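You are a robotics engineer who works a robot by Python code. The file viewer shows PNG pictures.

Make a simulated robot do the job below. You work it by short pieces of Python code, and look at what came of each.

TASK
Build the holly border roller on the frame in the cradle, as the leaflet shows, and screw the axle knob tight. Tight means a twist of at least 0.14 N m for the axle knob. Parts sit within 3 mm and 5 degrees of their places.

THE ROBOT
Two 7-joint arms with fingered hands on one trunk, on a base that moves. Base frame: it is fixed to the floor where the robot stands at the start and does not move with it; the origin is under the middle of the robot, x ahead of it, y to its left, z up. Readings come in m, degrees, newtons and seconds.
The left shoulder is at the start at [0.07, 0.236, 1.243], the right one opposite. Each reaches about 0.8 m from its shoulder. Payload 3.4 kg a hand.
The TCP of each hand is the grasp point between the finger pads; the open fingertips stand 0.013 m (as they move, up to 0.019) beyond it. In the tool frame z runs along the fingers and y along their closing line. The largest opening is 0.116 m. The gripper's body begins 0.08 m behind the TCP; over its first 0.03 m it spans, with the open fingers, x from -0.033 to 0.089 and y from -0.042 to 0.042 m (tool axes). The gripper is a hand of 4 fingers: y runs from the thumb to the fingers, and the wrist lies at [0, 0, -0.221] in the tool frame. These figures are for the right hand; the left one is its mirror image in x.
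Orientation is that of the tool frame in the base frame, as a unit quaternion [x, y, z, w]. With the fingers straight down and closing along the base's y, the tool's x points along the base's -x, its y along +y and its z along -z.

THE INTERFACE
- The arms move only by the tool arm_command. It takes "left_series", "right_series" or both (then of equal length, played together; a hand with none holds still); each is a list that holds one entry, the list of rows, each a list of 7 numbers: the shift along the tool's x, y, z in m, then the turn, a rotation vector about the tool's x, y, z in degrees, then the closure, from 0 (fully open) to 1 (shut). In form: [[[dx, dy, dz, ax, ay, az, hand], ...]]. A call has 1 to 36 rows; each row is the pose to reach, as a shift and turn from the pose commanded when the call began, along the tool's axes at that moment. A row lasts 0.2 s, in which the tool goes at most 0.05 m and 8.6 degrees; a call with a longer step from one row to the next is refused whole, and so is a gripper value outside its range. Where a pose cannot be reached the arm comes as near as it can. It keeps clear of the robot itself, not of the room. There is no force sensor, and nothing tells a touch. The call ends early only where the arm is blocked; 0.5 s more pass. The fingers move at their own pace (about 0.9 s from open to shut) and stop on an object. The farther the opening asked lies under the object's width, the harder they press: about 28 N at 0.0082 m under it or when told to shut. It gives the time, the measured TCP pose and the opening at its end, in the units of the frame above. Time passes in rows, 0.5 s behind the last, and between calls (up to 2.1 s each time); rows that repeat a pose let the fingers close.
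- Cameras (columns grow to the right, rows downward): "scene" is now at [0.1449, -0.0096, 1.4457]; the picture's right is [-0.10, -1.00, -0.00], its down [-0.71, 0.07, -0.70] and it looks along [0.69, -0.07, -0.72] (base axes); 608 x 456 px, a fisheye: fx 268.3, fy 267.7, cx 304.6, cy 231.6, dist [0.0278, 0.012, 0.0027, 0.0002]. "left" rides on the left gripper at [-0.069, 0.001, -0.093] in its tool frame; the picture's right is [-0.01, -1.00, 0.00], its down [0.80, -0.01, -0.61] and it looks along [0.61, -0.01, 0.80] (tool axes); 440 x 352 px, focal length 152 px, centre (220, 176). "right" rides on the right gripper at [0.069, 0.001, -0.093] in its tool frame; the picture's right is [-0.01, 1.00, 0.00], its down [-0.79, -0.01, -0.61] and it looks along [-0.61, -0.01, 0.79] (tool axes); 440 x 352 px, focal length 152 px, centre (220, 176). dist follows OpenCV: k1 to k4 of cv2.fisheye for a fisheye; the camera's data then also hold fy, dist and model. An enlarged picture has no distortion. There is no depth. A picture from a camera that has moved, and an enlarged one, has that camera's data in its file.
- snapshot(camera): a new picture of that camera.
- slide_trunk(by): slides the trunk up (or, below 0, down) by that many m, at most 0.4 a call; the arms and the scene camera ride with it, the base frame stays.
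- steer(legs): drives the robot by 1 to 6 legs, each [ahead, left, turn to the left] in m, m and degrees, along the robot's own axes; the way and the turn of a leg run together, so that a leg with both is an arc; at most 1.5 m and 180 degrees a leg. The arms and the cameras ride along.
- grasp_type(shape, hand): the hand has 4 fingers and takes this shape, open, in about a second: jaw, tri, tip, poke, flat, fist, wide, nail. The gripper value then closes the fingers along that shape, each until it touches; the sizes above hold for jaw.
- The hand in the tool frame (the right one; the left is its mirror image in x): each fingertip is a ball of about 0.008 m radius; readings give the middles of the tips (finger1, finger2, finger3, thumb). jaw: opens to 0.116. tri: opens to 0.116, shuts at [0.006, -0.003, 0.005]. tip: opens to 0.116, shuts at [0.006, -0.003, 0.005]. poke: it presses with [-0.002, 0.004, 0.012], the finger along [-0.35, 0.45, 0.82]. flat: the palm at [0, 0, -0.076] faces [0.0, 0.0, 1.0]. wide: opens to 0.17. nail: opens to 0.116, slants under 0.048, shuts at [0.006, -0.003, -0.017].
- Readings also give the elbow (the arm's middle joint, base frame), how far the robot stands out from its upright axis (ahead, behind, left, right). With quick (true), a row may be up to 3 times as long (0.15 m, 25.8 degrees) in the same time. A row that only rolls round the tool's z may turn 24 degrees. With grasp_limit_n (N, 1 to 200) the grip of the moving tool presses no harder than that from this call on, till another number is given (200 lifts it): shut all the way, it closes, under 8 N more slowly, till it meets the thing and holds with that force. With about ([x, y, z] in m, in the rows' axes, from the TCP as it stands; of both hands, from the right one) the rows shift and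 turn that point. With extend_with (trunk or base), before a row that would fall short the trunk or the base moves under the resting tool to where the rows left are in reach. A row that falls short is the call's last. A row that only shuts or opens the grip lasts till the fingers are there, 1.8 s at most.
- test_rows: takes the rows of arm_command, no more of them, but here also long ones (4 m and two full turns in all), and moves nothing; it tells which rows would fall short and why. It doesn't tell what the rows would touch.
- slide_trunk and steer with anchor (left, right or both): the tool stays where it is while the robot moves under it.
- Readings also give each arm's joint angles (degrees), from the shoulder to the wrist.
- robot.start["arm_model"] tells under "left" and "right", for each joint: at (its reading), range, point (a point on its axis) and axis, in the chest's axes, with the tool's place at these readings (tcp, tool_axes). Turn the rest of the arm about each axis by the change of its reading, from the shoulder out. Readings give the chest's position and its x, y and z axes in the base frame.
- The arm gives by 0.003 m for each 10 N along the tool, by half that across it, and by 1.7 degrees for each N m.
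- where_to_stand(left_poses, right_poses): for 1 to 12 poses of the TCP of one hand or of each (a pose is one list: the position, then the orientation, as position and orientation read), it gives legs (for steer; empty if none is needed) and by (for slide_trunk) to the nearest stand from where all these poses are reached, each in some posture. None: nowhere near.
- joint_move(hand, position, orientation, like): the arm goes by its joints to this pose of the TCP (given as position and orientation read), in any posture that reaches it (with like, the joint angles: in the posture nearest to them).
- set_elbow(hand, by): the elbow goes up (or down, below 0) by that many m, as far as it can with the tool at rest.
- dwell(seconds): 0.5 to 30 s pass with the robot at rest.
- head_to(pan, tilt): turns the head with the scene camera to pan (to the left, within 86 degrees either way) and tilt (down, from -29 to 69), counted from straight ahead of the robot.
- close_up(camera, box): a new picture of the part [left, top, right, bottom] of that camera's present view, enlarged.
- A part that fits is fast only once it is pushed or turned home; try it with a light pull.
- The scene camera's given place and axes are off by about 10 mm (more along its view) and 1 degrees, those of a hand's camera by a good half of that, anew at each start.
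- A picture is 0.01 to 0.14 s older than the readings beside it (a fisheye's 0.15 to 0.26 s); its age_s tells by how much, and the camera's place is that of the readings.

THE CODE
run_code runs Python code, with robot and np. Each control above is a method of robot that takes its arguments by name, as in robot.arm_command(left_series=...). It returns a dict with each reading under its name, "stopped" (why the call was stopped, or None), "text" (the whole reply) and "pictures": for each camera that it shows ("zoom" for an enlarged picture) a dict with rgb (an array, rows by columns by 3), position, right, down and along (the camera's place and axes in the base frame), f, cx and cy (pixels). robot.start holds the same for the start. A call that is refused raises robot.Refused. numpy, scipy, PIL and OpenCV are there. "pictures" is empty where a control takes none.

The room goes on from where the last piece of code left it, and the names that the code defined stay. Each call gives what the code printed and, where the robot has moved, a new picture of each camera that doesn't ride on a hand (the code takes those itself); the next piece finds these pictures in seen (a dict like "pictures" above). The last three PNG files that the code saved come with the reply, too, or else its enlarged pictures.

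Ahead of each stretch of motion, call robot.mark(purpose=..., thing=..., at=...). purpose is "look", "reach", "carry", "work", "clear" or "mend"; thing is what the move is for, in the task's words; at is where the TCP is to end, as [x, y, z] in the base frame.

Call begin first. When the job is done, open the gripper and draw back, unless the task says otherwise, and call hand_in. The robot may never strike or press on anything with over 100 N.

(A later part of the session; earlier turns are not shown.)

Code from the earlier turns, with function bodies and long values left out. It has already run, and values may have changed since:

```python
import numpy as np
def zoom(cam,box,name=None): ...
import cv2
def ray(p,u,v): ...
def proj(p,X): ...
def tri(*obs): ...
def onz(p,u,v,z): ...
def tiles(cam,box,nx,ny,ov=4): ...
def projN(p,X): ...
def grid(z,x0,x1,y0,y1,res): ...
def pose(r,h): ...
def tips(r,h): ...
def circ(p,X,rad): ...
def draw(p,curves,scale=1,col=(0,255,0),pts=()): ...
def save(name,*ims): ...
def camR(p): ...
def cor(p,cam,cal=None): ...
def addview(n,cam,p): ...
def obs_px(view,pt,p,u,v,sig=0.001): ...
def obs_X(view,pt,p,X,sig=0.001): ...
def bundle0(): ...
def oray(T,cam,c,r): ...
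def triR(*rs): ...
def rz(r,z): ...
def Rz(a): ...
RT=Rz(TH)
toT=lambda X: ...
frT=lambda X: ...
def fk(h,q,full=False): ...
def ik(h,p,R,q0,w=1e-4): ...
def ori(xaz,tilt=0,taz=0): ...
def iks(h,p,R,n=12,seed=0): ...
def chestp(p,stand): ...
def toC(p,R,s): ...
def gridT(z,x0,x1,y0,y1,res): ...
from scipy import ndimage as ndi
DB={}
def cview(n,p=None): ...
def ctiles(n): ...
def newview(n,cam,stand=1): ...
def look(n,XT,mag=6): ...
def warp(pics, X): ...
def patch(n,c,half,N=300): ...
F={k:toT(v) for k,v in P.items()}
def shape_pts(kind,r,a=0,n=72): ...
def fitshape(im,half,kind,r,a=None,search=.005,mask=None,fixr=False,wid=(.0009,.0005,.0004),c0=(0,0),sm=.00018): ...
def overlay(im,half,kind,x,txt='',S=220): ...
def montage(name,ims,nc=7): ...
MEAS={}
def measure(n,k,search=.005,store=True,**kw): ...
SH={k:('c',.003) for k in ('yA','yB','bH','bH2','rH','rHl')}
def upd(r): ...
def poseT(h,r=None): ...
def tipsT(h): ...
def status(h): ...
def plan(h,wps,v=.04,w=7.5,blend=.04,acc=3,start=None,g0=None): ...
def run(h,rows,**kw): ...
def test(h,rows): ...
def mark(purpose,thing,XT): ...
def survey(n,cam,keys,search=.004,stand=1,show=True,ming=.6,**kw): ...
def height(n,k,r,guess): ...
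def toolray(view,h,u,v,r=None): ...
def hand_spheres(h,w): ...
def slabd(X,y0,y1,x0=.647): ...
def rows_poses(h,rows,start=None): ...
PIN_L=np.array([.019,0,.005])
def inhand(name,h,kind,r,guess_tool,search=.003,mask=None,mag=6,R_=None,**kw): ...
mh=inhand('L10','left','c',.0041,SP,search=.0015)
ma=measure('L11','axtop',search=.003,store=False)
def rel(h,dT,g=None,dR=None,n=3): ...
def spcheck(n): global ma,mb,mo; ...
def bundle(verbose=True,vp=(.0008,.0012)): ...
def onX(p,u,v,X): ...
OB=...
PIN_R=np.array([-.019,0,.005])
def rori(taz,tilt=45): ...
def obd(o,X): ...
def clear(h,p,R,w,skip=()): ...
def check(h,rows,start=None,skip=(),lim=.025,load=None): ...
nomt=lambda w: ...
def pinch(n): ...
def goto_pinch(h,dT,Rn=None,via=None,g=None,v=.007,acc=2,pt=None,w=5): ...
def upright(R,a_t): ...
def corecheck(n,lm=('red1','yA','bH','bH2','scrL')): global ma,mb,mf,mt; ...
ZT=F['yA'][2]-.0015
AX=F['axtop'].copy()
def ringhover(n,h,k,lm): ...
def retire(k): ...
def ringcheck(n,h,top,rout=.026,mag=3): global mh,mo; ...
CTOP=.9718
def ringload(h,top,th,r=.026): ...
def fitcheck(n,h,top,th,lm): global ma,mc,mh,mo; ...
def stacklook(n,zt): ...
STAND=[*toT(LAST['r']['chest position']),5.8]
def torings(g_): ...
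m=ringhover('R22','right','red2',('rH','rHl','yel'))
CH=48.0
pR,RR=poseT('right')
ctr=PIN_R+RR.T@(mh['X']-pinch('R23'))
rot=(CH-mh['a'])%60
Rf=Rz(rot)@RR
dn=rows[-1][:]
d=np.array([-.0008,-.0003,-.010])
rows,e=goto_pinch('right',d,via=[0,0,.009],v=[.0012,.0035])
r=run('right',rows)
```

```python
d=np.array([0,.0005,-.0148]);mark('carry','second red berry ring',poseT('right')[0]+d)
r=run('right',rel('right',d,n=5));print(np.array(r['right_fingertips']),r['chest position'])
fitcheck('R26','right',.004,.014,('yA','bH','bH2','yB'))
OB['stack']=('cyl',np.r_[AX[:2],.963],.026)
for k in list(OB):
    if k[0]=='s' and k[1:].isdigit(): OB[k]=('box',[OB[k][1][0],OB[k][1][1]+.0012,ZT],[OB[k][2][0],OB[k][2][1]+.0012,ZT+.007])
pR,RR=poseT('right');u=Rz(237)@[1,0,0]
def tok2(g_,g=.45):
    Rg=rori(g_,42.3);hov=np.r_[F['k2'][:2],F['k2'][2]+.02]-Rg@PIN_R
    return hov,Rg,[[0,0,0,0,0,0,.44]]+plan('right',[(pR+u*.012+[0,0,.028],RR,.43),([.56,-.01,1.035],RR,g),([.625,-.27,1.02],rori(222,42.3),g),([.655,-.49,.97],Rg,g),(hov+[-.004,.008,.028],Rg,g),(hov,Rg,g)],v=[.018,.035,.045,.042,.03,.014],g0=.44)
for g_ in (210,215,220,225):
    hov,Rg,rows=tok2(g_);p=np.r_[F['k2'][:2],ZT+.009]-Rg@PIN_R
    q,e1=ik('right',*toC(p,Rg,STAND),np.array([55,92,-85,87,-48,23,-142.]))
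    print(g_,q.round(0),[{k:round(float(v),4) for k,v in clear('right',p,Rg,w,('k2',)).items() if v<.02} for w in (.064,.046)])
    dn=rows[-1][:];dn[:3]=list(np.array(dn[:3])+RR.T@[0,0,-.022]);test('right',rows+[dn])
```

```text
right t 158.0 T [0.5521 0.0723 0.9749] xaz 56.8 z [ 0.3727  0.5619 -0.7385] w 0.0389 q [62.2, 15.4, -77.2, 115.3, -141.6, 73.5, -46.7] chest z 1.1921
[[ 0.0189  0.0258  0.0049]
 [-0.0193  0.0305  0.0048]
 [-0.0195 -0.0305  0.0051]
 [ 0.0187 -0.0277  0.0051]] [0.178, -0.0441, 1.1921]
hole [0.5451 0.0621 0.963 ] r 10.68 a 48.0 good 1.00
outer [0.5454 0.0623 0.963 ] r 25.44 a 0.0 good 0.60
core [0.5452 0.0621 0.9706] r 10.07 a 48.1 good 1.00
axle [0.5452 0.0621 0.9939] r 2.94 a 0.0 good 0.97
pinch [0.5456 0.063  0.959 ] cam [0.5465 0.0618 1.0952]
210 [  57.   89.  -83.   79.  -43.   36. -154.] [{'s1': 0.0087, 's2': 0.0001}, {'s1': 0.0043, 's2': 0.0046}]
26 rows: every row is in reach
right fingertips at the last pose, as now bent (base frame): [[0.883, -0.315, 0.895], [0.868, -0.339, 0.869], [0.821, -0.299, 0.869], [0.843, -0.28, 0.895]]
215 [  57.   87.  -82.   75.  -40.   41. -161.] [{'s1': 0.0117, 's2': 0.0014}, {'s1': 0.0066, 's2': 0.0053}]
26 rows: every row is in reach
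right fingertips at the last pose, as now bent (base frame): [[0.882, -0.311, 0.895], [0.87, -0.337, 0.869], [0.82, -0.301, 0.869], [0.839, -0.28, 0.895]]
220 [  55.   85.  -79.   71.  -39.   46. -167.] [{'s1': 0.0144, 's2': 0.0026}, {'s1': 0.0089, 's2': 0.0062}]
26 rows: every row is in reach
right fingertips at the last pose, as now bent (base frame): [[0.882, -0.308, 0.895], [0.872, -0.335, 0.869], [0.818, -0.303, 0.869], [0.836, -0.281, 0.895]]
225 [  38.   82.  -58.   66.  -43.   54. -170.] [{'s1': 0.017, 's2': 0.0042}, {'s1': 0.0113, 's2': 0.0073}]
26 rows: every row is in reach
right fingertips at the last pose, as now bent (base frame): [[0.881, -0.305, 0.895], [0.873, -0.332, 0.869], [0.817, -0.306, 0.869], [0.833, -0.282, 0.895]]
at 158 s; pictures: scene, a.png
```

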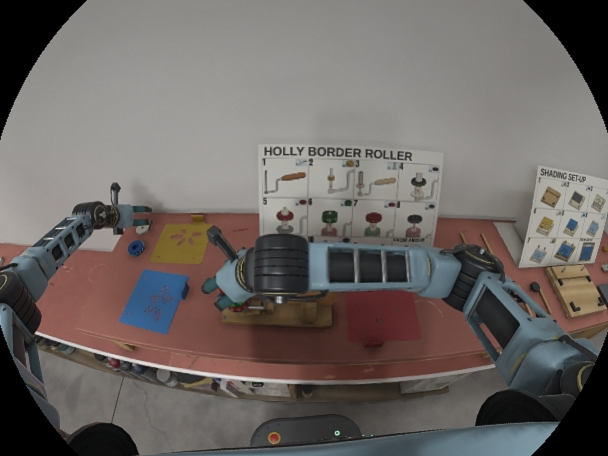

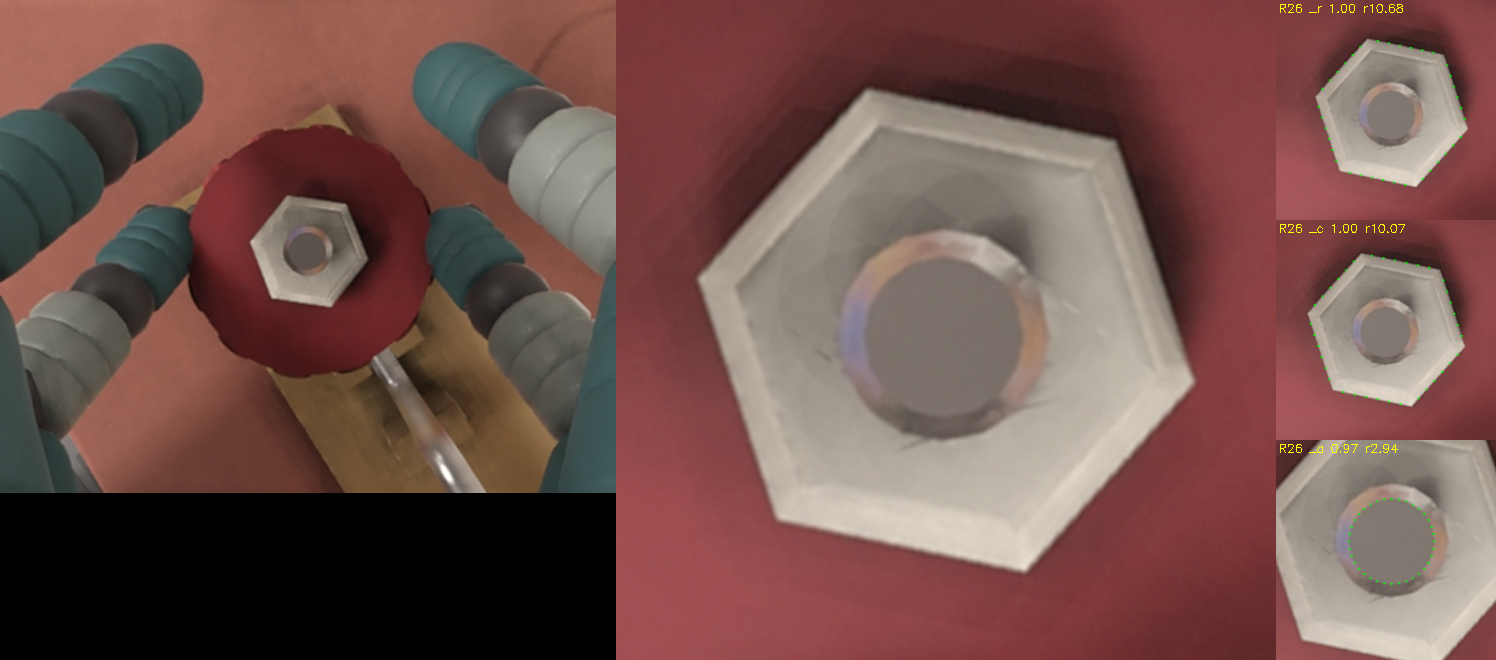

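```python
hov,Rg,rows=tok2(222,.46);check('right',rows)
mark('reach','second black disc',hov);r=run('right',rows)
stacklook('S17',[(.963,.0254)])
m=ringhover('R27','right','k2',('yel','knob'))
```

```text
clearance {'axle': 0.0239, 'k2': 0.0165, 's1': 0.0242, 's2': 0.0188, 'corep': 0.02, 'stack': 0.0056}
right t 166.5 T [ 0.7    -0.5716  0.9076] xaz 42.1 z [ 0.4973  0.4494 -0.7422] w 0.0623 q [48.5, 87.1, -68.3, 73.1, -42.9, 49.9, -163.9] chest z 1.1931
core hex 47.822851972839544 0.7708333333333334
k2 seen [ 0.6902 -0.5794  0.8696] model [ 0.6905 -0.58    0.8696] r 0.01026 hex 40.9 0.8229166666666666
outer [ 0.6909 -0.5792  0.8696] 0.025899712776473356 0.6666666666666666
ring-pinch [-0.0009 -0.001  -0.0221]
at 166 s; pictures: scene, b.png, a.png
```

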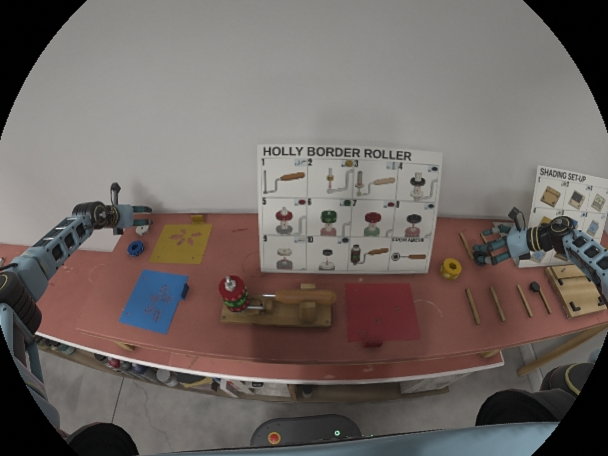

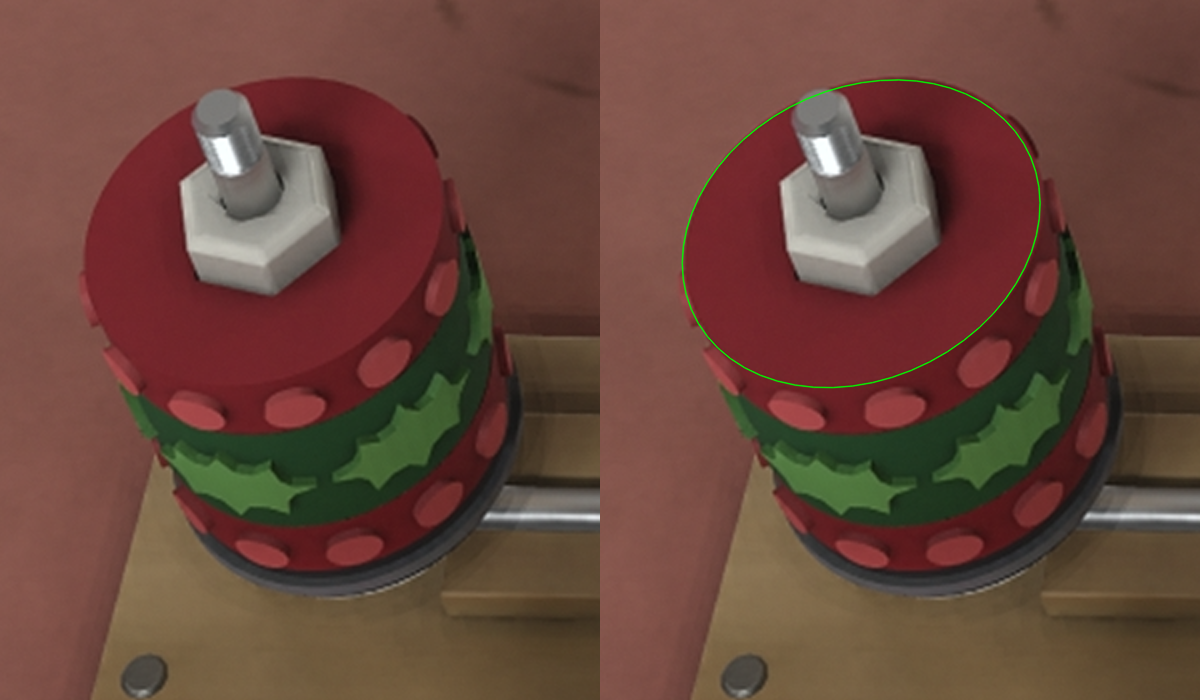

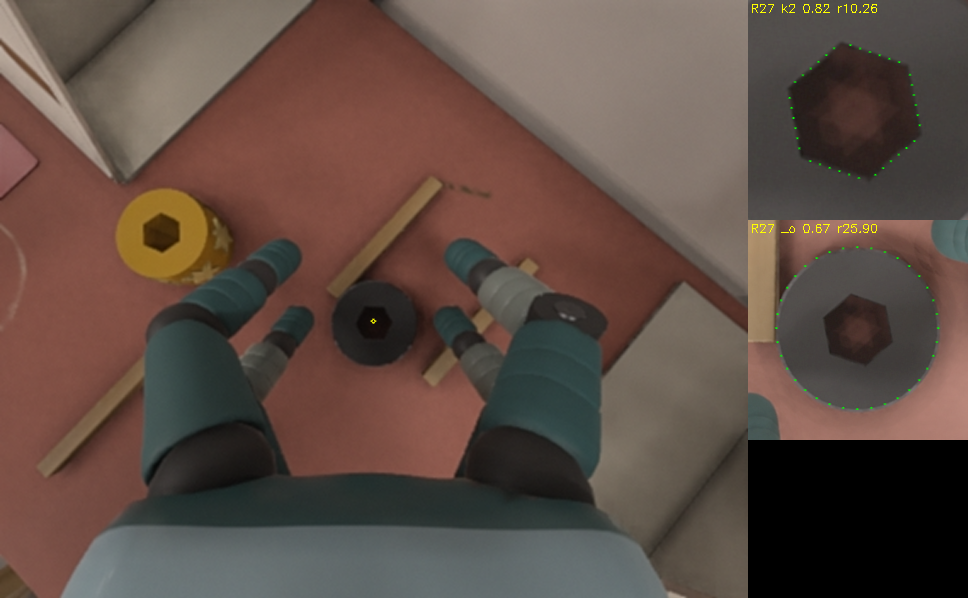

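```python
d=(m['X']+F['_o'])/2-pinch('R27');d[:2]+=[.0003,.0005];d[2]-=.0015;print(d)
rows,e=goto_pinch('right',d,via=[0,0,.012]);rows=rows+[rows[-1][:6]+[.49],rows[-1][:6]+[.67]]
mark('reach','second black disc',e);r=run('right',rows,grasp_limit_n=15);print(np.array(r['right_fingertips']),r['chest position'])
retire('k2');ringcheck('R28','right',.001,.026)
CH=48.1
pR,RR=poseT('right');ctr=PIN_R+RR.T@(mh['X']-pinch('R28'))
rot=(CH-mh['a'])%60;Rf=Rz(rot)@RR;print(rot)
e=np.r_[AX[:2],CTOP+.004+.010]-Rf@ctr
rows=plan('right',[(pR+[0,0,.025],RR,None),([.665,-.50,.98],RR,None),([.63,-.27,1.04],Rz(3)@RR,None),([.57,-.02,1.055],Rf,None),(e+[0,0,.045],Rf,None),(e+[0,0,.02],Rf,None),(e,Rf,None)],v=[.012,.035,.045,.045,.028,.012,.008])
check('right',rows,load=ringload('right',.001,.01));dn=rows[-1][:];dn[:3]=list(np.array(dn[:3])+RR.T@[0,0,-.014]);test('right',rows+[dn])
```

```text
[-0.0006 -0.0005 -0.0236]
right t 169.3 T [ 0.6998 -0.573   0.8859] xaz 42.2 z [ 0.4978  0.4477 -0.7428] w 0.0403 q [46.5, 84.7, -68.9, 70.1, -40.8, 48.6, -167.3] chest z 1.193
[[ 0.0183  0.0269  0.0051]
 [-0.0186  0.0325  0.0062]
 [-0.0184 -0.0319  0.005 ]
 [ 0.0186 -0.0265  0.0049]] [0.1765, -0.046, 1.193]
hex [ 0.6916 -0.5813  0.8692] r 0.01024 a 41.5 0.73 outer [ 0.6916 -0.5813  0.8692] 0.02612 0.84 pinch [ 0.6916 -0.5805  0.8682] cam [ 0.6925 -0.5815  1.0043]
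6.629127900081841
clearance {'table': 0.0242, 'axle': 0.0141, 's1': 0.0075, 's2': 0.0098, 'corep': 0.0168, 'stack': 0.0138, 'L_axle': 0.0106, 'L_s1': 0.0009, 'L_s2': 0.0176, 'L_corep': 0.0124, 'L_stack': 0.0128}
29 rows: every row is in reach
right fingertips at the last pose, as now bent (base frame): [[0.528, 0.254, 0.996], [0.522, 0.227, 0.97], [0.462, 0.25, 0.97], [0.477, 0.274, 0.996]]
at 169 s; pictures: scene, a.png
```

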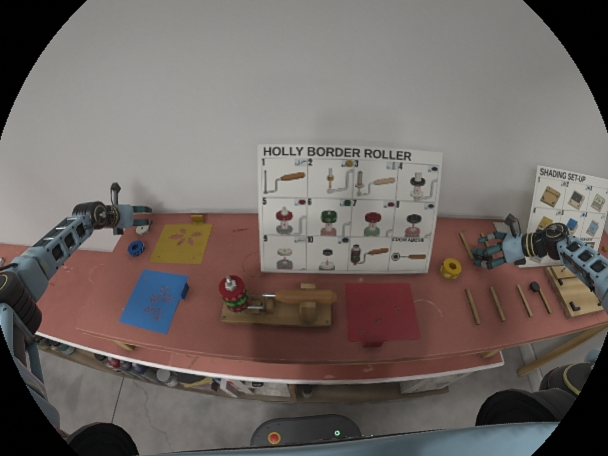

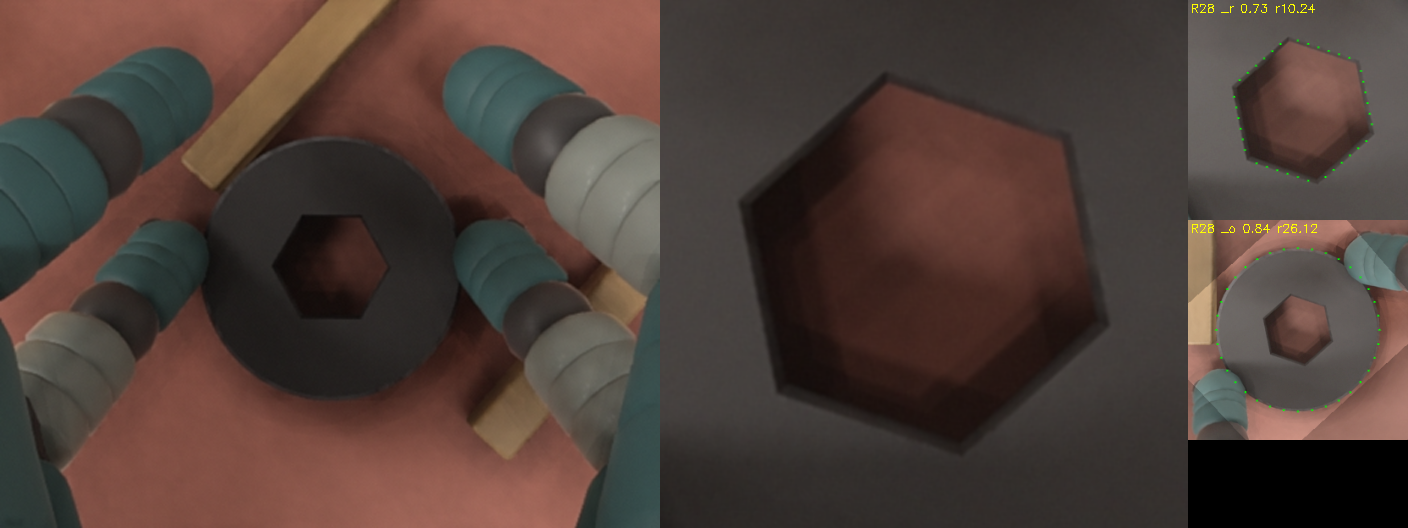

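```python
mark('carry','second black disc',e);r=run('right',rows);print(np.array(r['right_fingertips']))
fitcheck('R29','right',.001,.01,('yA','bH','bH2','yB'))
```

```text
right t 176.0 T [0.5505 0.07   1.0005] xaz 48.8 z [ 0.4419  0.5086 -0.7389] w 0.0399 q [67.5, 12.4, -77.9, 116.4, -141.8, 80.5, -35.7] chest z 1.191
[[ 0.0183  0.0269  0.0051]
 [-0.0194  0.0311  0.0048]
 [-0.0187 -0.0308  0.0047]
 [ 0.0186 -0.0265  0.0049]]
hole [0.5423 0.0607 0.9848] r 10.13 a 48.7 good 0.72
outer [0.5428 0.0608 0.9848] r 26.06 a 0.0 good 0.83
core [0.5454 0.0619 0.9706] r 9.99 a 48.4 good 0.78
axle [0.5455 0.0621 0.9939] r 2.98 a 0.0 good 0.98
pinch [0.544  0.0628 0.9838] cam [0.5453 0.0613 1.12  ]
at 176 s; pictures: scene, a.png
```

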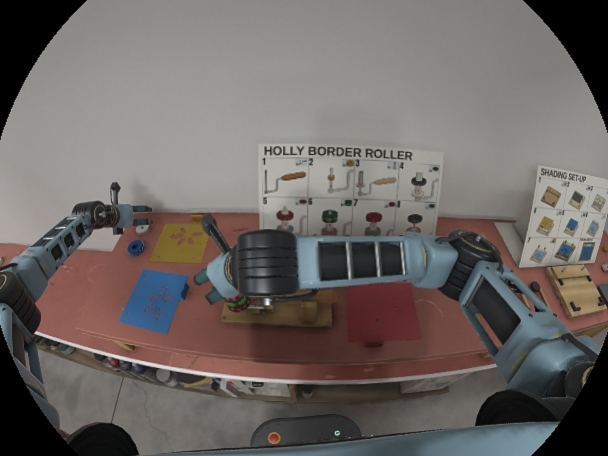

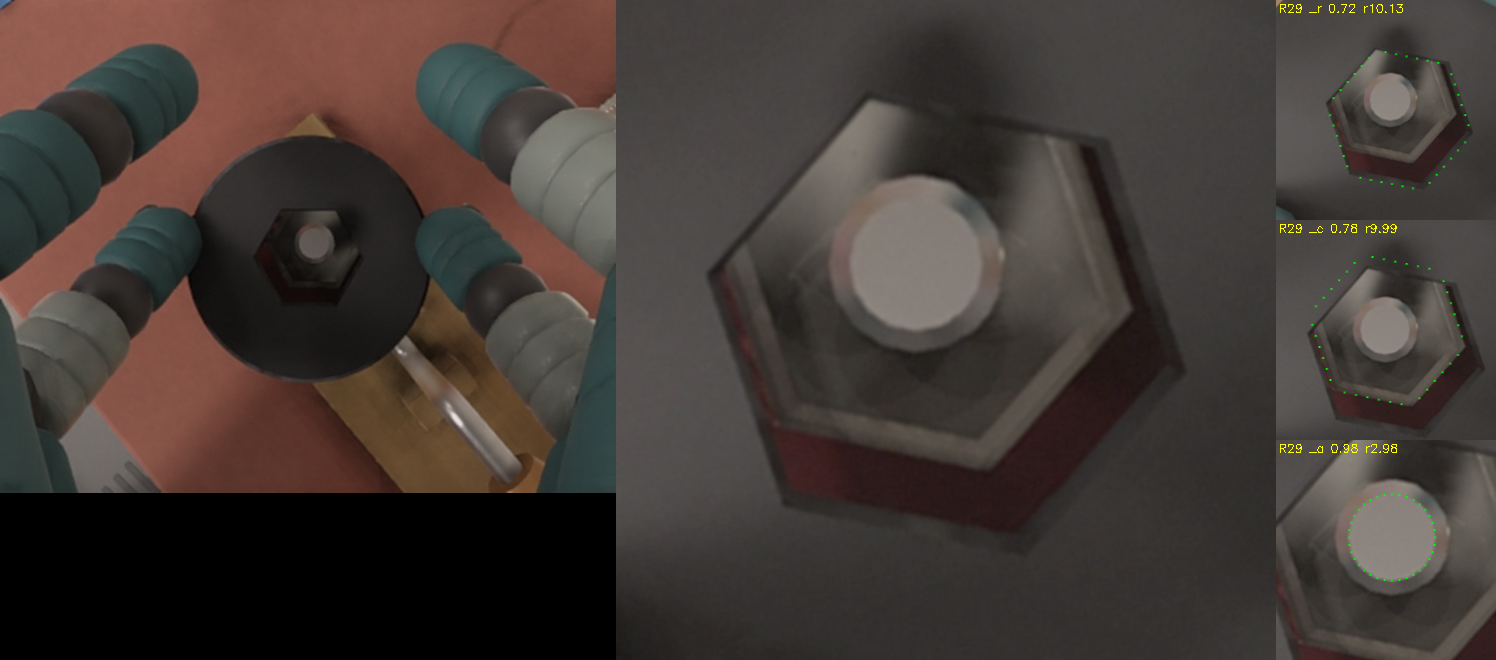

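```python
d=np.array([.0024,.0012,-.001]);mark('carry','second black disc',poseT('right')[0]+d);r=run('right',rel('right',d,n=3))
fitcheck('R30','right',.001,.01,('yA','bH','bH2','yB'))
```

```text
right t 177.0 T [0.5532 0.0711 1.0003] xaz 48.8 z [ 0.441   0.5068 -0.7407] w 0.0399 q [67.6, 12.4, -77.9, 115.9, -141.6, 80.2, -36.1] chest z 1.191
hole [0.544  0.0613 0.9846] r 9.90 a 48.4 good 0.80
outer [0.5445 0.0611 0.9846] r 26.06 a 0.0 good 0.81
core [0.5447 0.0619 0.9706] r 9.90 a 48.5 good 0.93
axle [0.5448 0.0622 0.9938] r 2.98 a 0.0 good 0.99
pinch [0.5457 0.0631 0.9836] cam [0.5468 0.0618 1.1198]
at 177 s; pictures: scene, a.png
```

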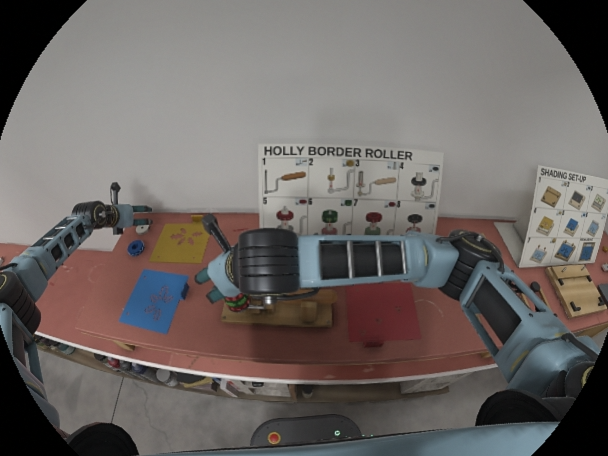

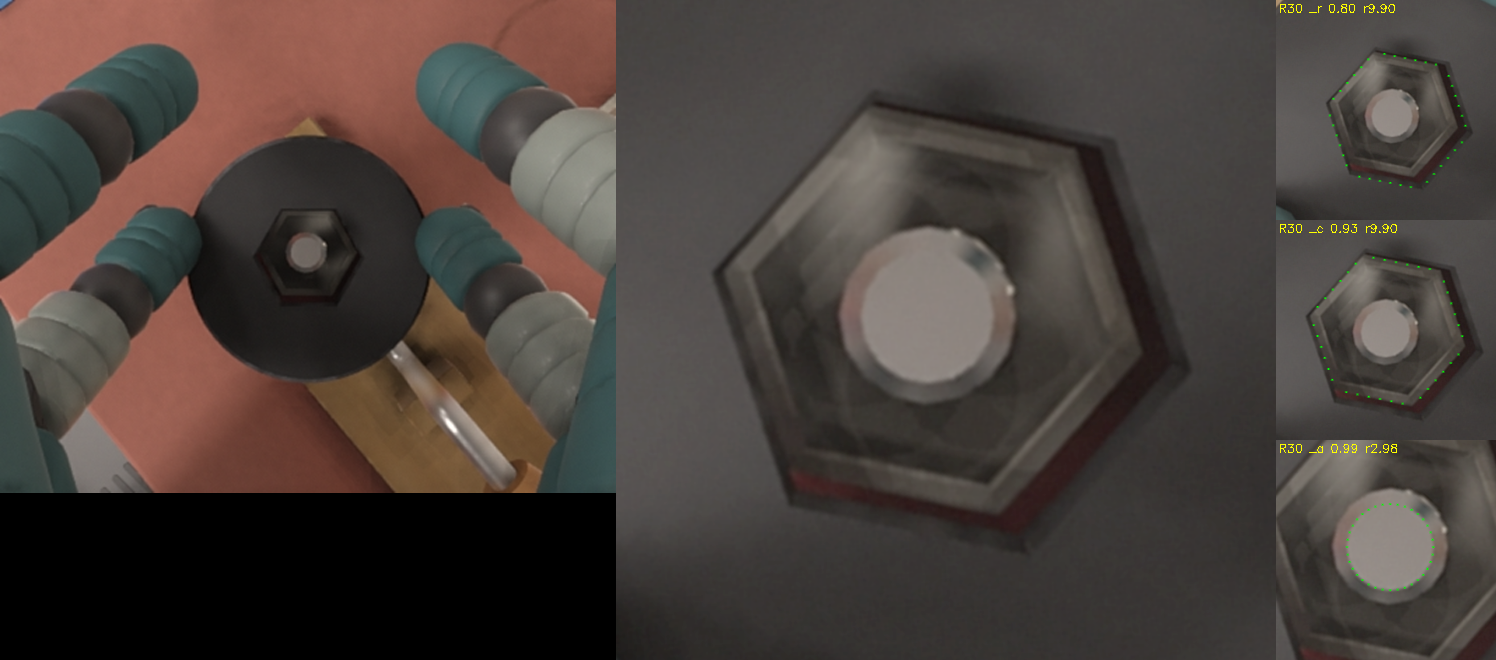

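```python
d=np.array([.0003,.0009,-.0115])
rows,e=goto_pinch('right',d,via=[0,0,.0105],v=[.0012,.003])
mark('carry','second black disc',e);r=run('right',rows);print(np.array(r['right_fingertips']),r['chest position'])
fitcheck('R31','right',.001,.01,('yA','bH','bH2','yB'))
```

```text
right t 178.6 T [0.5541 0.0728 0.989 ] xaz 48.8 z [ 0.441   0.5068 -0.7407] w 0.0399 q [66.7, 12.5, -79.1, 115.3, -143.1, 78.9, -35.8] chest z 1.191
[[ 0.0183  0.0269  0.0051]
 [-0.0194  0.0311  0.0048]
 [-0.0187 -0.0308  0.0047]
 [ 0.0186 -0.0265  0.0049]] [0.1775, -0.0443, 1.191]
hole [0.5435 0.062  0.9734] r 9.63 a 48.9 good 0.73
outer [0.5446 0.0626 0.9734] r 26.06 a 0.0 good 0.77
core [0.5449 0.0623 0.9706] r 10.05 a 48.5 good 0.62
axle [0.5449 0.0621 0.9939] r 2.96 a 0.0 good 0.97
pinch [0.5458 0.0648 0.9724] cam [0.547  0.0634 1.1085]
at 179 s; pictures: scene, a.png
```

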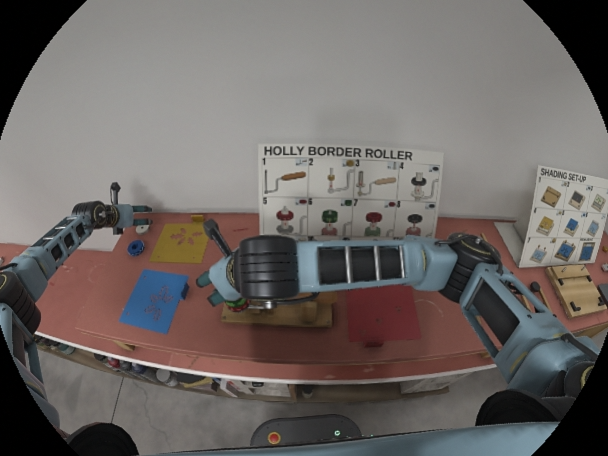

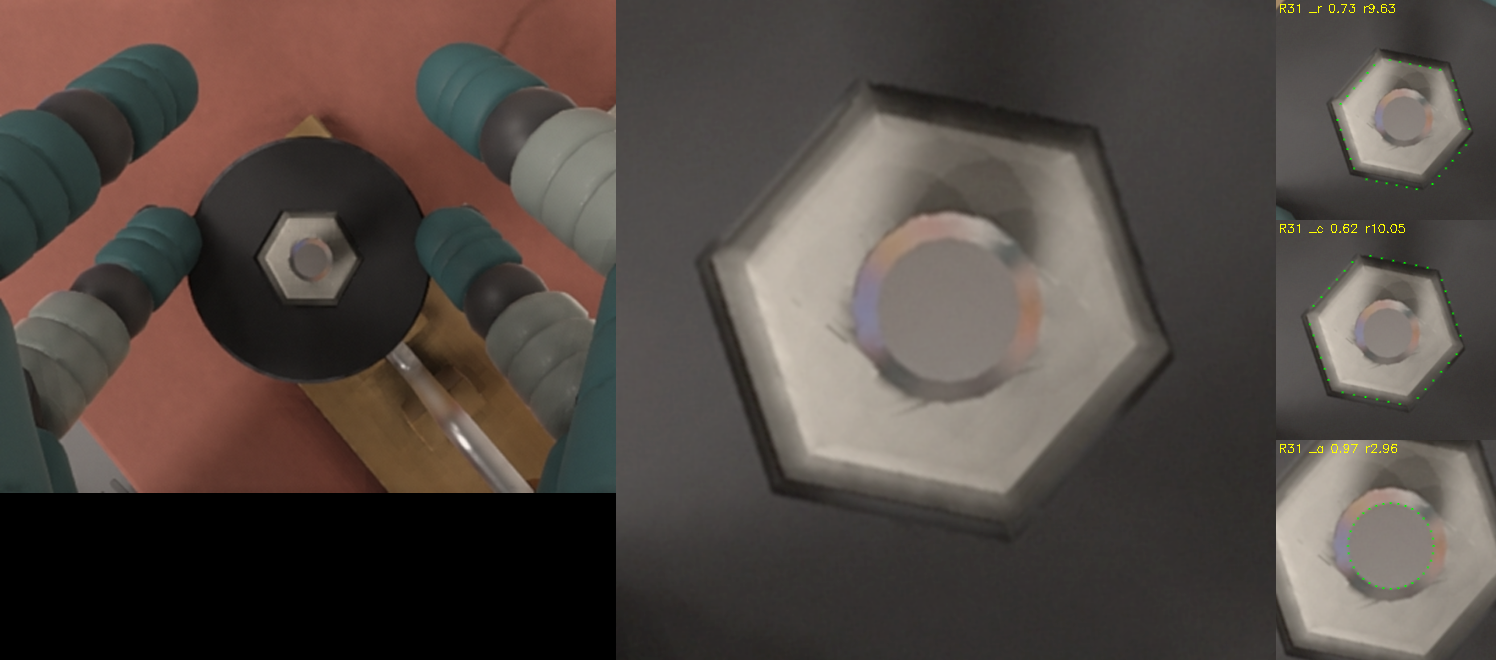

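```python
print(F['knob'],[(n,round(m_['r']*1e3,2)) for (n,k),m_ in MEAS.items() if k=='knob'])
ims=[]
for n in ('R3','R4','S9','S1','R27'):
    im=patch(n,[.580,-.745,ZT+.006],.03,300);o=(255*(im/255.)**.7).astype(np.uint8)
    for t in range(0,301,50): o[t:t+1,:8]=255;o[:8,t:t+1]=255
    cv2.putText(o,n,(20,25),0,.5,(255,255,0),1);ims.append(o);print(n,toT(cview(n)['position']))
montage('a',ims,5)
def edges_y(n,x0,x1,y0,y1,z):
    ys=np.arange(y0,y1,.00005);xs=np.linspace(x0,x1,30);X=np.stack([xs[:,None]+0*ys[None],0*xs[:,None]+ys[None],np.full((30,len(ys)),z)],-1)
    pr=warp(ctiles(n),X@RT.T).astype(float).mean(0);g=np.linalg.norm(np.gradient(ndi.gaussian_filter1d(pr,4,axis=0),axis=0),axis=1)
    pk=[i for i in range(1,len(g)-1) if g[i]>g[i-1] and g[i]>=g[i+1] and g[i]>.3*g.max()];return [round(float(ys[i]),4) for i in pk]
for n in ('R3','R4','S9','S1','S0'): print(n,edges_y(n,.545,.558,-.765,-.735,ZT+.006))
```

```text
[ 0.5765 -0.7312  0.8757] [('S0', np.float64(14.99)), ('S1', np.float64(14.94)), ('R0', np.float64(15.11)), ('R1', np.float64(15.19)), ('R2', np.float64(15.2)), ('R3', np.float64(15.18)), ('S9', np.float64(14.95)), ('R4', np.float64(15.14))]
R3 [ 0.5026 -0.6048  1.1658]
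R4 [ 0.6009 -0.6118  1.0927]
S9 [ 0.2812 -0.0872  1.4032]
S1 [ 0.2862 -0.0882  1.4508]
R27 [ 0.6923 -0.5794  1.0278]
R3 [-0.7578, -0.7484, -0.7429]
R4 [-0.7581, -0.7487, -0.7428]
S9 [-0.759, -0.7495, -0.7383]
S1 [-0.7588, -0.7492, -0.739]
S0 [-0.7589, -0.7491, -0.7383]
at 179 s; pictures: a.png
```

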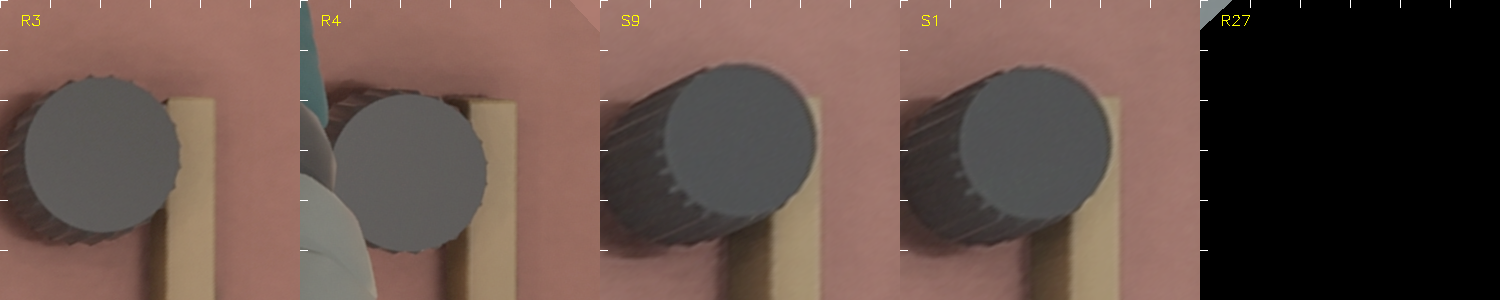

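```python
OB['stack']=('cyl',np.r_[AX[:2],.973],.026)
for k in list(OB):
    if k[0]=='s' and k[1:].isdigit(): OB[k]=('box',list(OB[k][1]),[OB[k][2][0],OB[k][2][1],ZT+.008])
OB['s6']=('box',[.490,-.757,ZT],[.590,-.7475,ZT+.008]);OB['knob']=('cyl',F['knob'],.0152)
pR,RR=poseT('right');u=Rz(229)@[1,0,0]
Rk=ori(-8);hov=np.r_[F['knob'][:2],F['knob'][2]+.005+.022]
rows=[[0,0,0,0,0,0,.44]]+plan('right',[(pR+u*.008+[0,0,.035],RR,.44),([.56,-.01,1.045],ori(47,38,229),.5),([.615,-.30,1.02],ori(25,18,215),.65),([.60,-.60,.97],ori(0),.78),(hov+[0,.012,.028],Rk,.80),(hov,Rk,.80)],v=[.018,.035,.046,.046,.035,.014],g0=.44)
check('right',rows);dn=rows[-1][:];dn[:3]=list(np.array(dn[:3])+RR.T@[0,0,-.022]);test('right',rows+[dn])
```

```text
clearance {'axle': 0.0244, 'knob': 0.0171, 's6': 0.0217, 'corep': 0.0225, 'stack': 0.0062}
29 rows: every row is in reach
right fingertips at the last pose, as now bent (base frame): [[0.808, -0.524, 0.877], [0.771, -0.535, 0.876], [0.759, -0.475, 0.876], [0.797, -0.471, 0.876]]
at 179 s; pictures: scene
```

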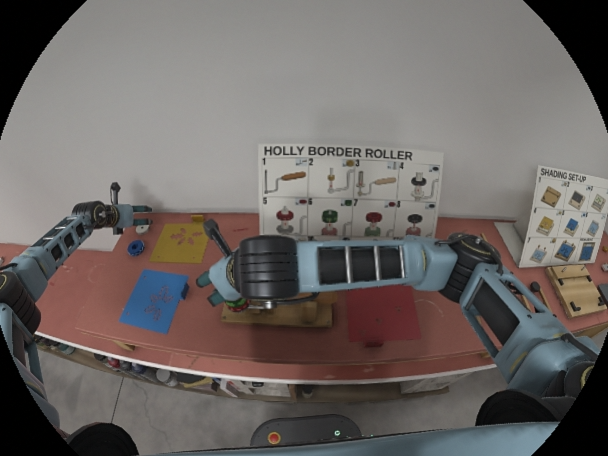

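```python
mark('reach','axle knob',hov);r=run('right',rows);print(np.array(r['right_fingertips']))
newview('S18','scene');zs=look('S18',[.5445,.062,.94],6);survey('S18','scene',['yA','bH','bH2','scrL','scrR','rH','rHl']);bundle(0)
def stackpic(n,zs,zt):
    c=cview(n,zs);t=np.linspace(0,2*np.pi,60)
    cur=[proj(c,np.stack([AX[0]+r_*np.cos(t),AX[1]+r_*np.sin(t),0*t+z_],1)@RT.T) for z_,r_ in zt]
    o=draw(c,cur,2);o2=draw(c,[],2);save('b',o2[200:950,330:950],o[200:950,330:950])
stackpic('S18',zs,[(.973,.0254)])
p=newview('L27','left');ims=survey('L27','left',['blue','yB','cap'],search=.005);bundle(0)
m=measure('L27','cap',search=.003,store=False);F['_o']=m['X'].copy();SH['_o']=('c',.024);look('L27',F['cap'],3.5);mo=measure('L27','_o',search=.001,store=False,wid=(.002,.0008,.0004))
print(m['X'],m['r'],mo['X'],mo['r'],mo['good'],'cap-pinch',mo['X']-pinch('L27'))
save('a',draw(p,[],1.7,pts=[proj(cview('L27',p),frT(pinch('L27')))]),np.vstack([m['im'],mo['im']]))
```

```text
right t 187.8 T [ 0.5764 -0.732   0.9029] xaz -7.8 z [-0.0024 -0.0015 -1.    ] w 0.0232 q [43.5, 88.2, -54.9, 62.3, -85.9, 79.3, -103.1] chest z 1.1914
[[ 0.0194  0.0198  0.0049]
 [-0.0187  0.0192  0.0057]
 [-0.0194 -0.0186  0.005 ]
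 [ 0.0186 -0.0199  0.0057]]
dropped L27 yB
[0.7875 0.4305 0.869 ] 0.004170863410885755 [0.7876 0.4306 0.869 ] 0.022956414184821996 1.0 cap-pinch [-0.0004 -0.0007 -0.0225]
at 188 s; pictures: scene, b.png, a.png
```

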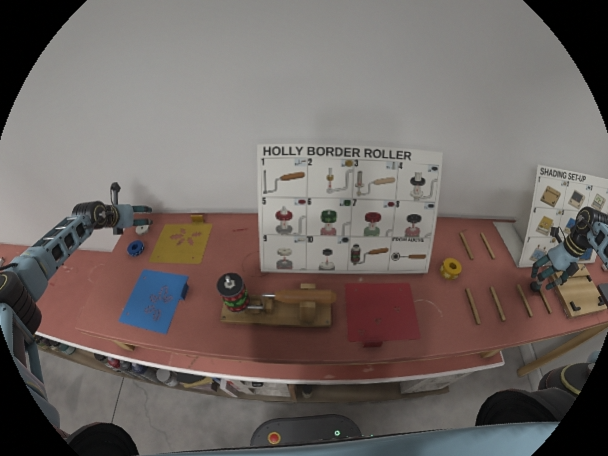

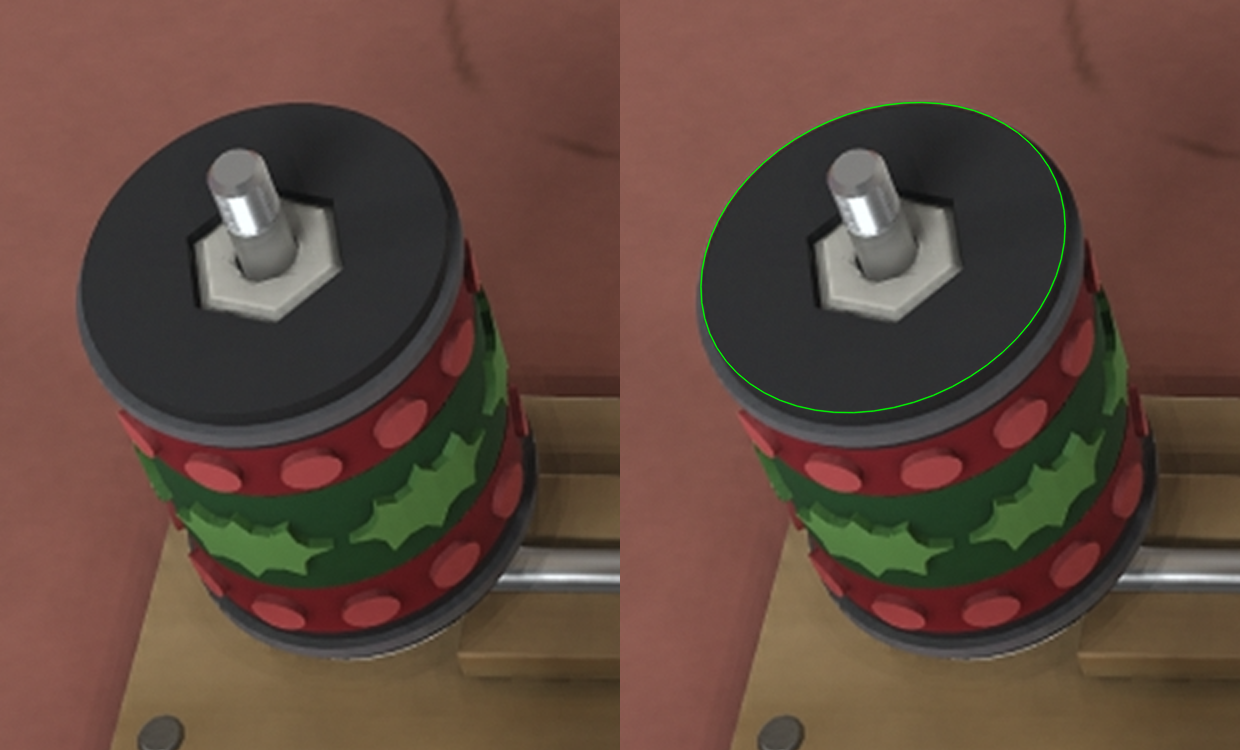

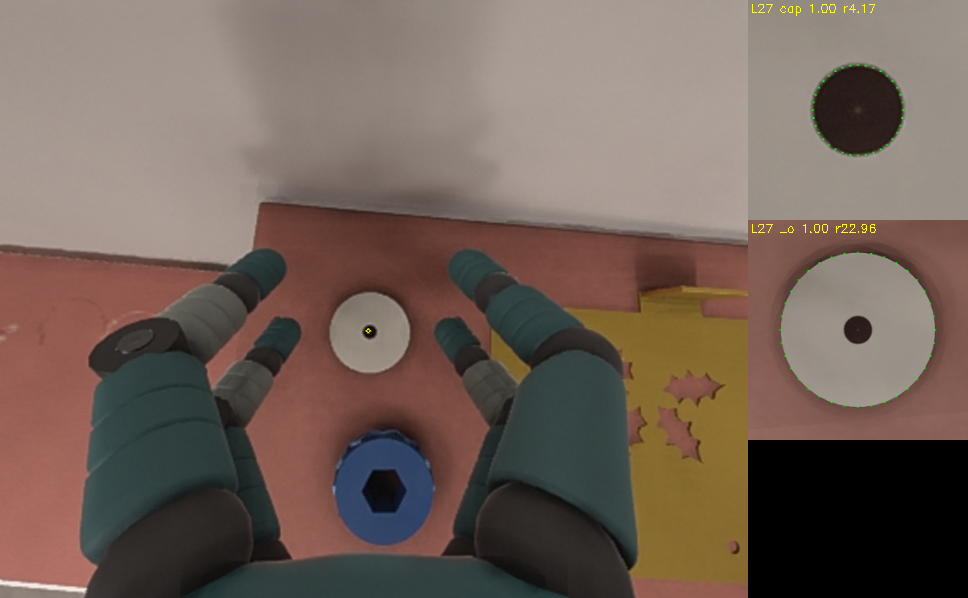

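```python
d=mo['X']-pinch('L27');d[2]-=.001;print(d)
rows,e=goto_pinch('left',d,via=[0,0,.012]);rows=rows+[rows[-1][:6]+[.52],rows[-1][:6]+[.72]]
mark('reach','white end cap',e);r=run('left',rows,grasp_limit_n=15);print(np.array(r['left_fingertips']),r['chest position'])
retire('cap')
mark('carry','white end cap',[.546,.053,1.02]);r=run('left',rel('left',[0,0,.012],n=3));print(np.array(r['left_fingertips']))
def capcheck(n,lm=(),axle=False):
    global mh,mo,ma
    newview(n,'left')
    if lm: survey(n,'left',list(lm),search=.004);bundle(0)
    F['_r']=pinch(n)+[0,0,0];SH['_r']=('c',.023);z_=look(n,F['_r'],3);look(n,F['_r'],6)
    mo=measure(n,'_r',search=.003,store=False);F['_o']=mo['X'].copy();SH['_o']=('c',.0042);mh=measure(n,'_o',search=0,store=False,wid=(.0005,.0004))
    L=[('outer',mo),('hole',mh)]
    if axle:
        SH['_a']=('c',.003);F['_a']=F['axtop'].copy();ma=measure(n,'_a',search=.003,store=False,wid=(.0004,.0003));L.append(('axle',ma))
    for nm,m_ in L: print(nm,m_['X'],'r %.2f good %.2f'%(m_['r']*1e3,m_['good']))
    print('pinch',pinch(n),'cam',toT(cview(n)['position']),'axle model',F['axtop'])
    save('a',draw(z_,[],1.4),cv2.resize(patch(n,mo['X'],.008,400),(660,660)),np.vstack([m_['im'] for _,m_ in L]))
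capcheck('L28')
```

```text
[-0.0004 -0.0007 -0.0235]
left t 190.6 T [0.7951 0.431  0.8872] xaz -175.0 z [ 0.709   0.0665 -0.702 ] w 0.0332 q [73.1, 52.8, -91.6, 52.4, -86.9, 26.4, -92.7] chest z 1.1914
[[-0.0189  0.0228  0.0057]
 [ 0.0188  0.0292  0.0065]
 [ 0.0186 -0.0282  0.0046]
 [-0.0193 -0.0243  0.0042]] [0.1769, -0.0468, 1.1914]
left t 191.8 T [0.7973 0.4319 0.8975] xaz -175.2 z [ 0.704   0.0626 -0.7074] w 0.0331 q [74.5, 53.6, -91.7, 53.6, -87.7, 27.9, -91.8] chest z 1.1917
[[-0.0195  0.0236  0.0047]
 [ 0.0182  0.0272  0.0055]
 [ 0.0186 -0.0282  0.0046]
 [-0.0193 -0.0243  0.0042]]
outer [0.7899 0.4301 0.881 ] r 22.53 good 0.93
hole [0.7898 0.4301 0.881 ] r 3.97 good 1.00
pinch [0.7893 0.4306 0.881 ] cam [0.7887 0.4291 1.0092] axle model [0.5446 0.0623 0.9937]
at 192 s; pictures: scene, a.png
```

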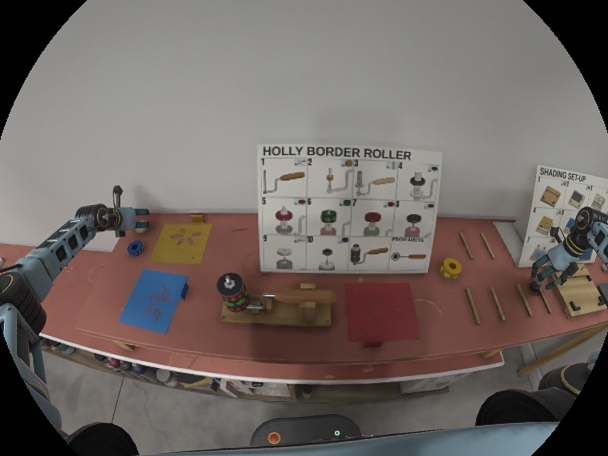

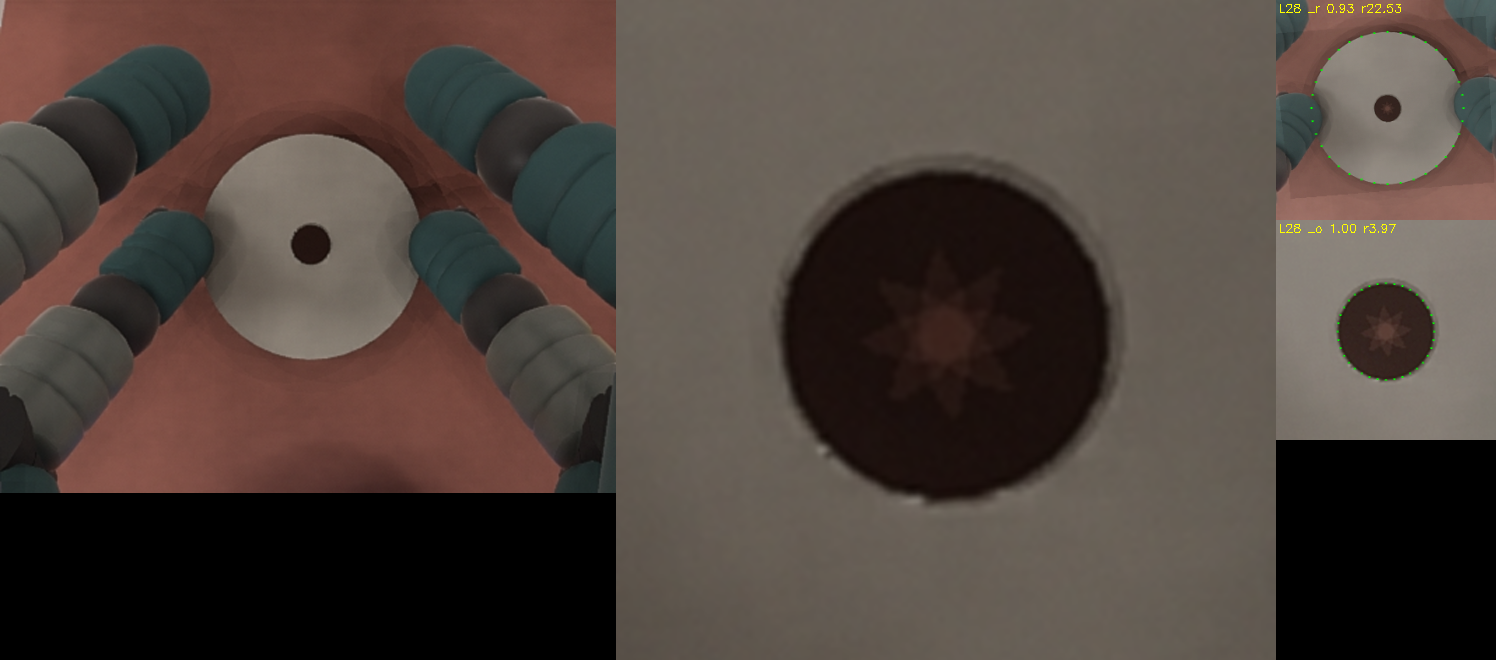

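```python
pL,RL=poseT('left');ctr=PIN_L+RL.T@(mo['X']-pinch('L28')-[0,0,.002])
Rf=Rz(-78)@RL;e=np.r_[AX[:2],F['axtop'][2]+.005+.009]-Rf@ctr+[0,.0015,0]
rows=plan('left',[(pL+[-.008,-.004,.04],RL,None),([.67,.26,1.02],Rz(-42)@RL,None),(e+[.012,.02,.032],Rf,None),(e+[0,0,.016],Rf,None),(e,Rf,None)],v=[.018,.038,.034,.016,.008])
check('left',rows,load=ringload('left',-.002,.009,.023));test('left',rows)
mark('carry','white end cap',e);r=run('left',rows);print(np.array(r['left_fingertips']))
capcheck('L29',('rH','rHl'),True)
```

```text
clearance {'axle': 0.0193, 'L_axle': 0.0128}
22 rows: every row is in reach
left fingertips at the last pose, as now bent (base frame): [[0.529, 0.232, 1.035], [0.515, 0.256, 1.008], [0.471, 0.223, 1.008], [0.49, 0.204, 1.035]]
left t 197.3 T [0.5474 0.0559 1.0265] xaz 106.9 z [ 0.2088 -0.678  -0.7047] w 0.0315 q [83.7, 74.7, -85.0, 126.8, -67.9, 50.7, -125.4] chest z 1.1911
[[-0.0195  0.0236  0.0047]
 [ 0.0176  0.0238  0.0049]
 [ 0.0186 -0.0239  0.0051]
 [-0.0193 -0.0243  0.0042]]
outer [0.5431 0.0606 1.0102] r 22.64 good 0.48
hole [0.5431 0.0607 1.0102] r 4.49 good 0.35
axle [0.5446 0.0625 0.9937] r 2.94 good 1.00
pinch [0.5451 0.0632 1.0102] cam [0.5435 0.0632 1.1384] axle model [0.5446 0.0624 0.9937]
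at 197 s; pictures: scene, a.png
```

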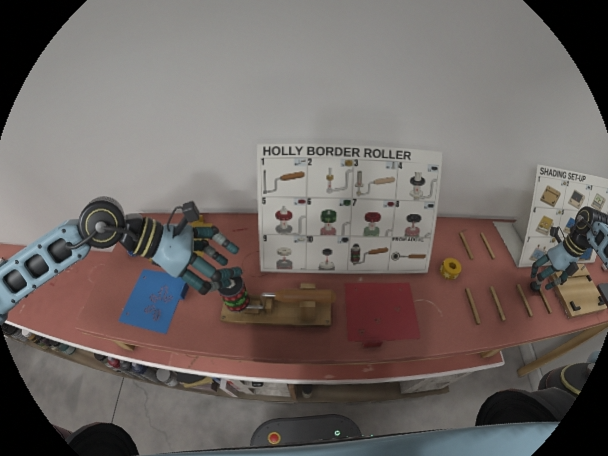

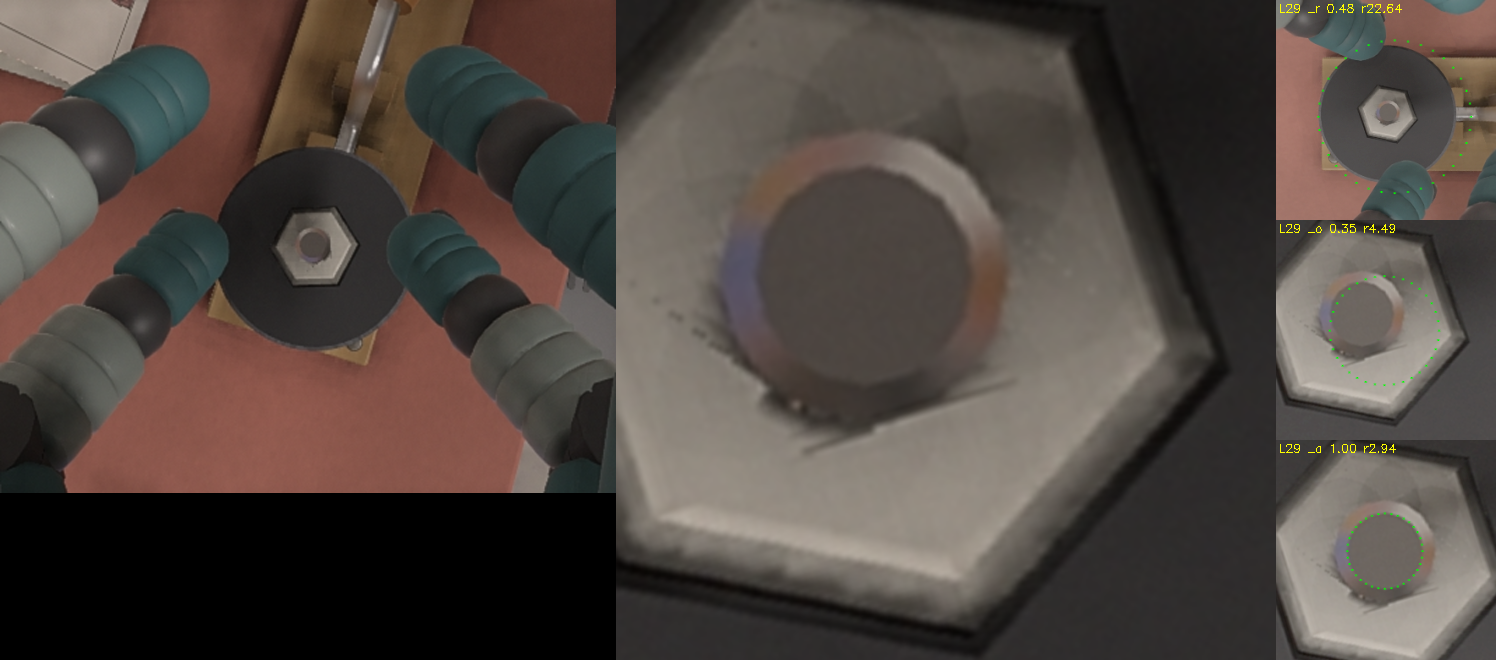

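```python
newview('S19','scene')
z1=zoom('scene',[60,180,260,380]);z2=zoom('scene',[0,280,330,456])
p=DB['L29']['full'];save('a',z1['rgb'],z2['rgb']);save('b',draw(p,[],2.2))
```

```text
at 197 s; pictures: a.png, b.png
```

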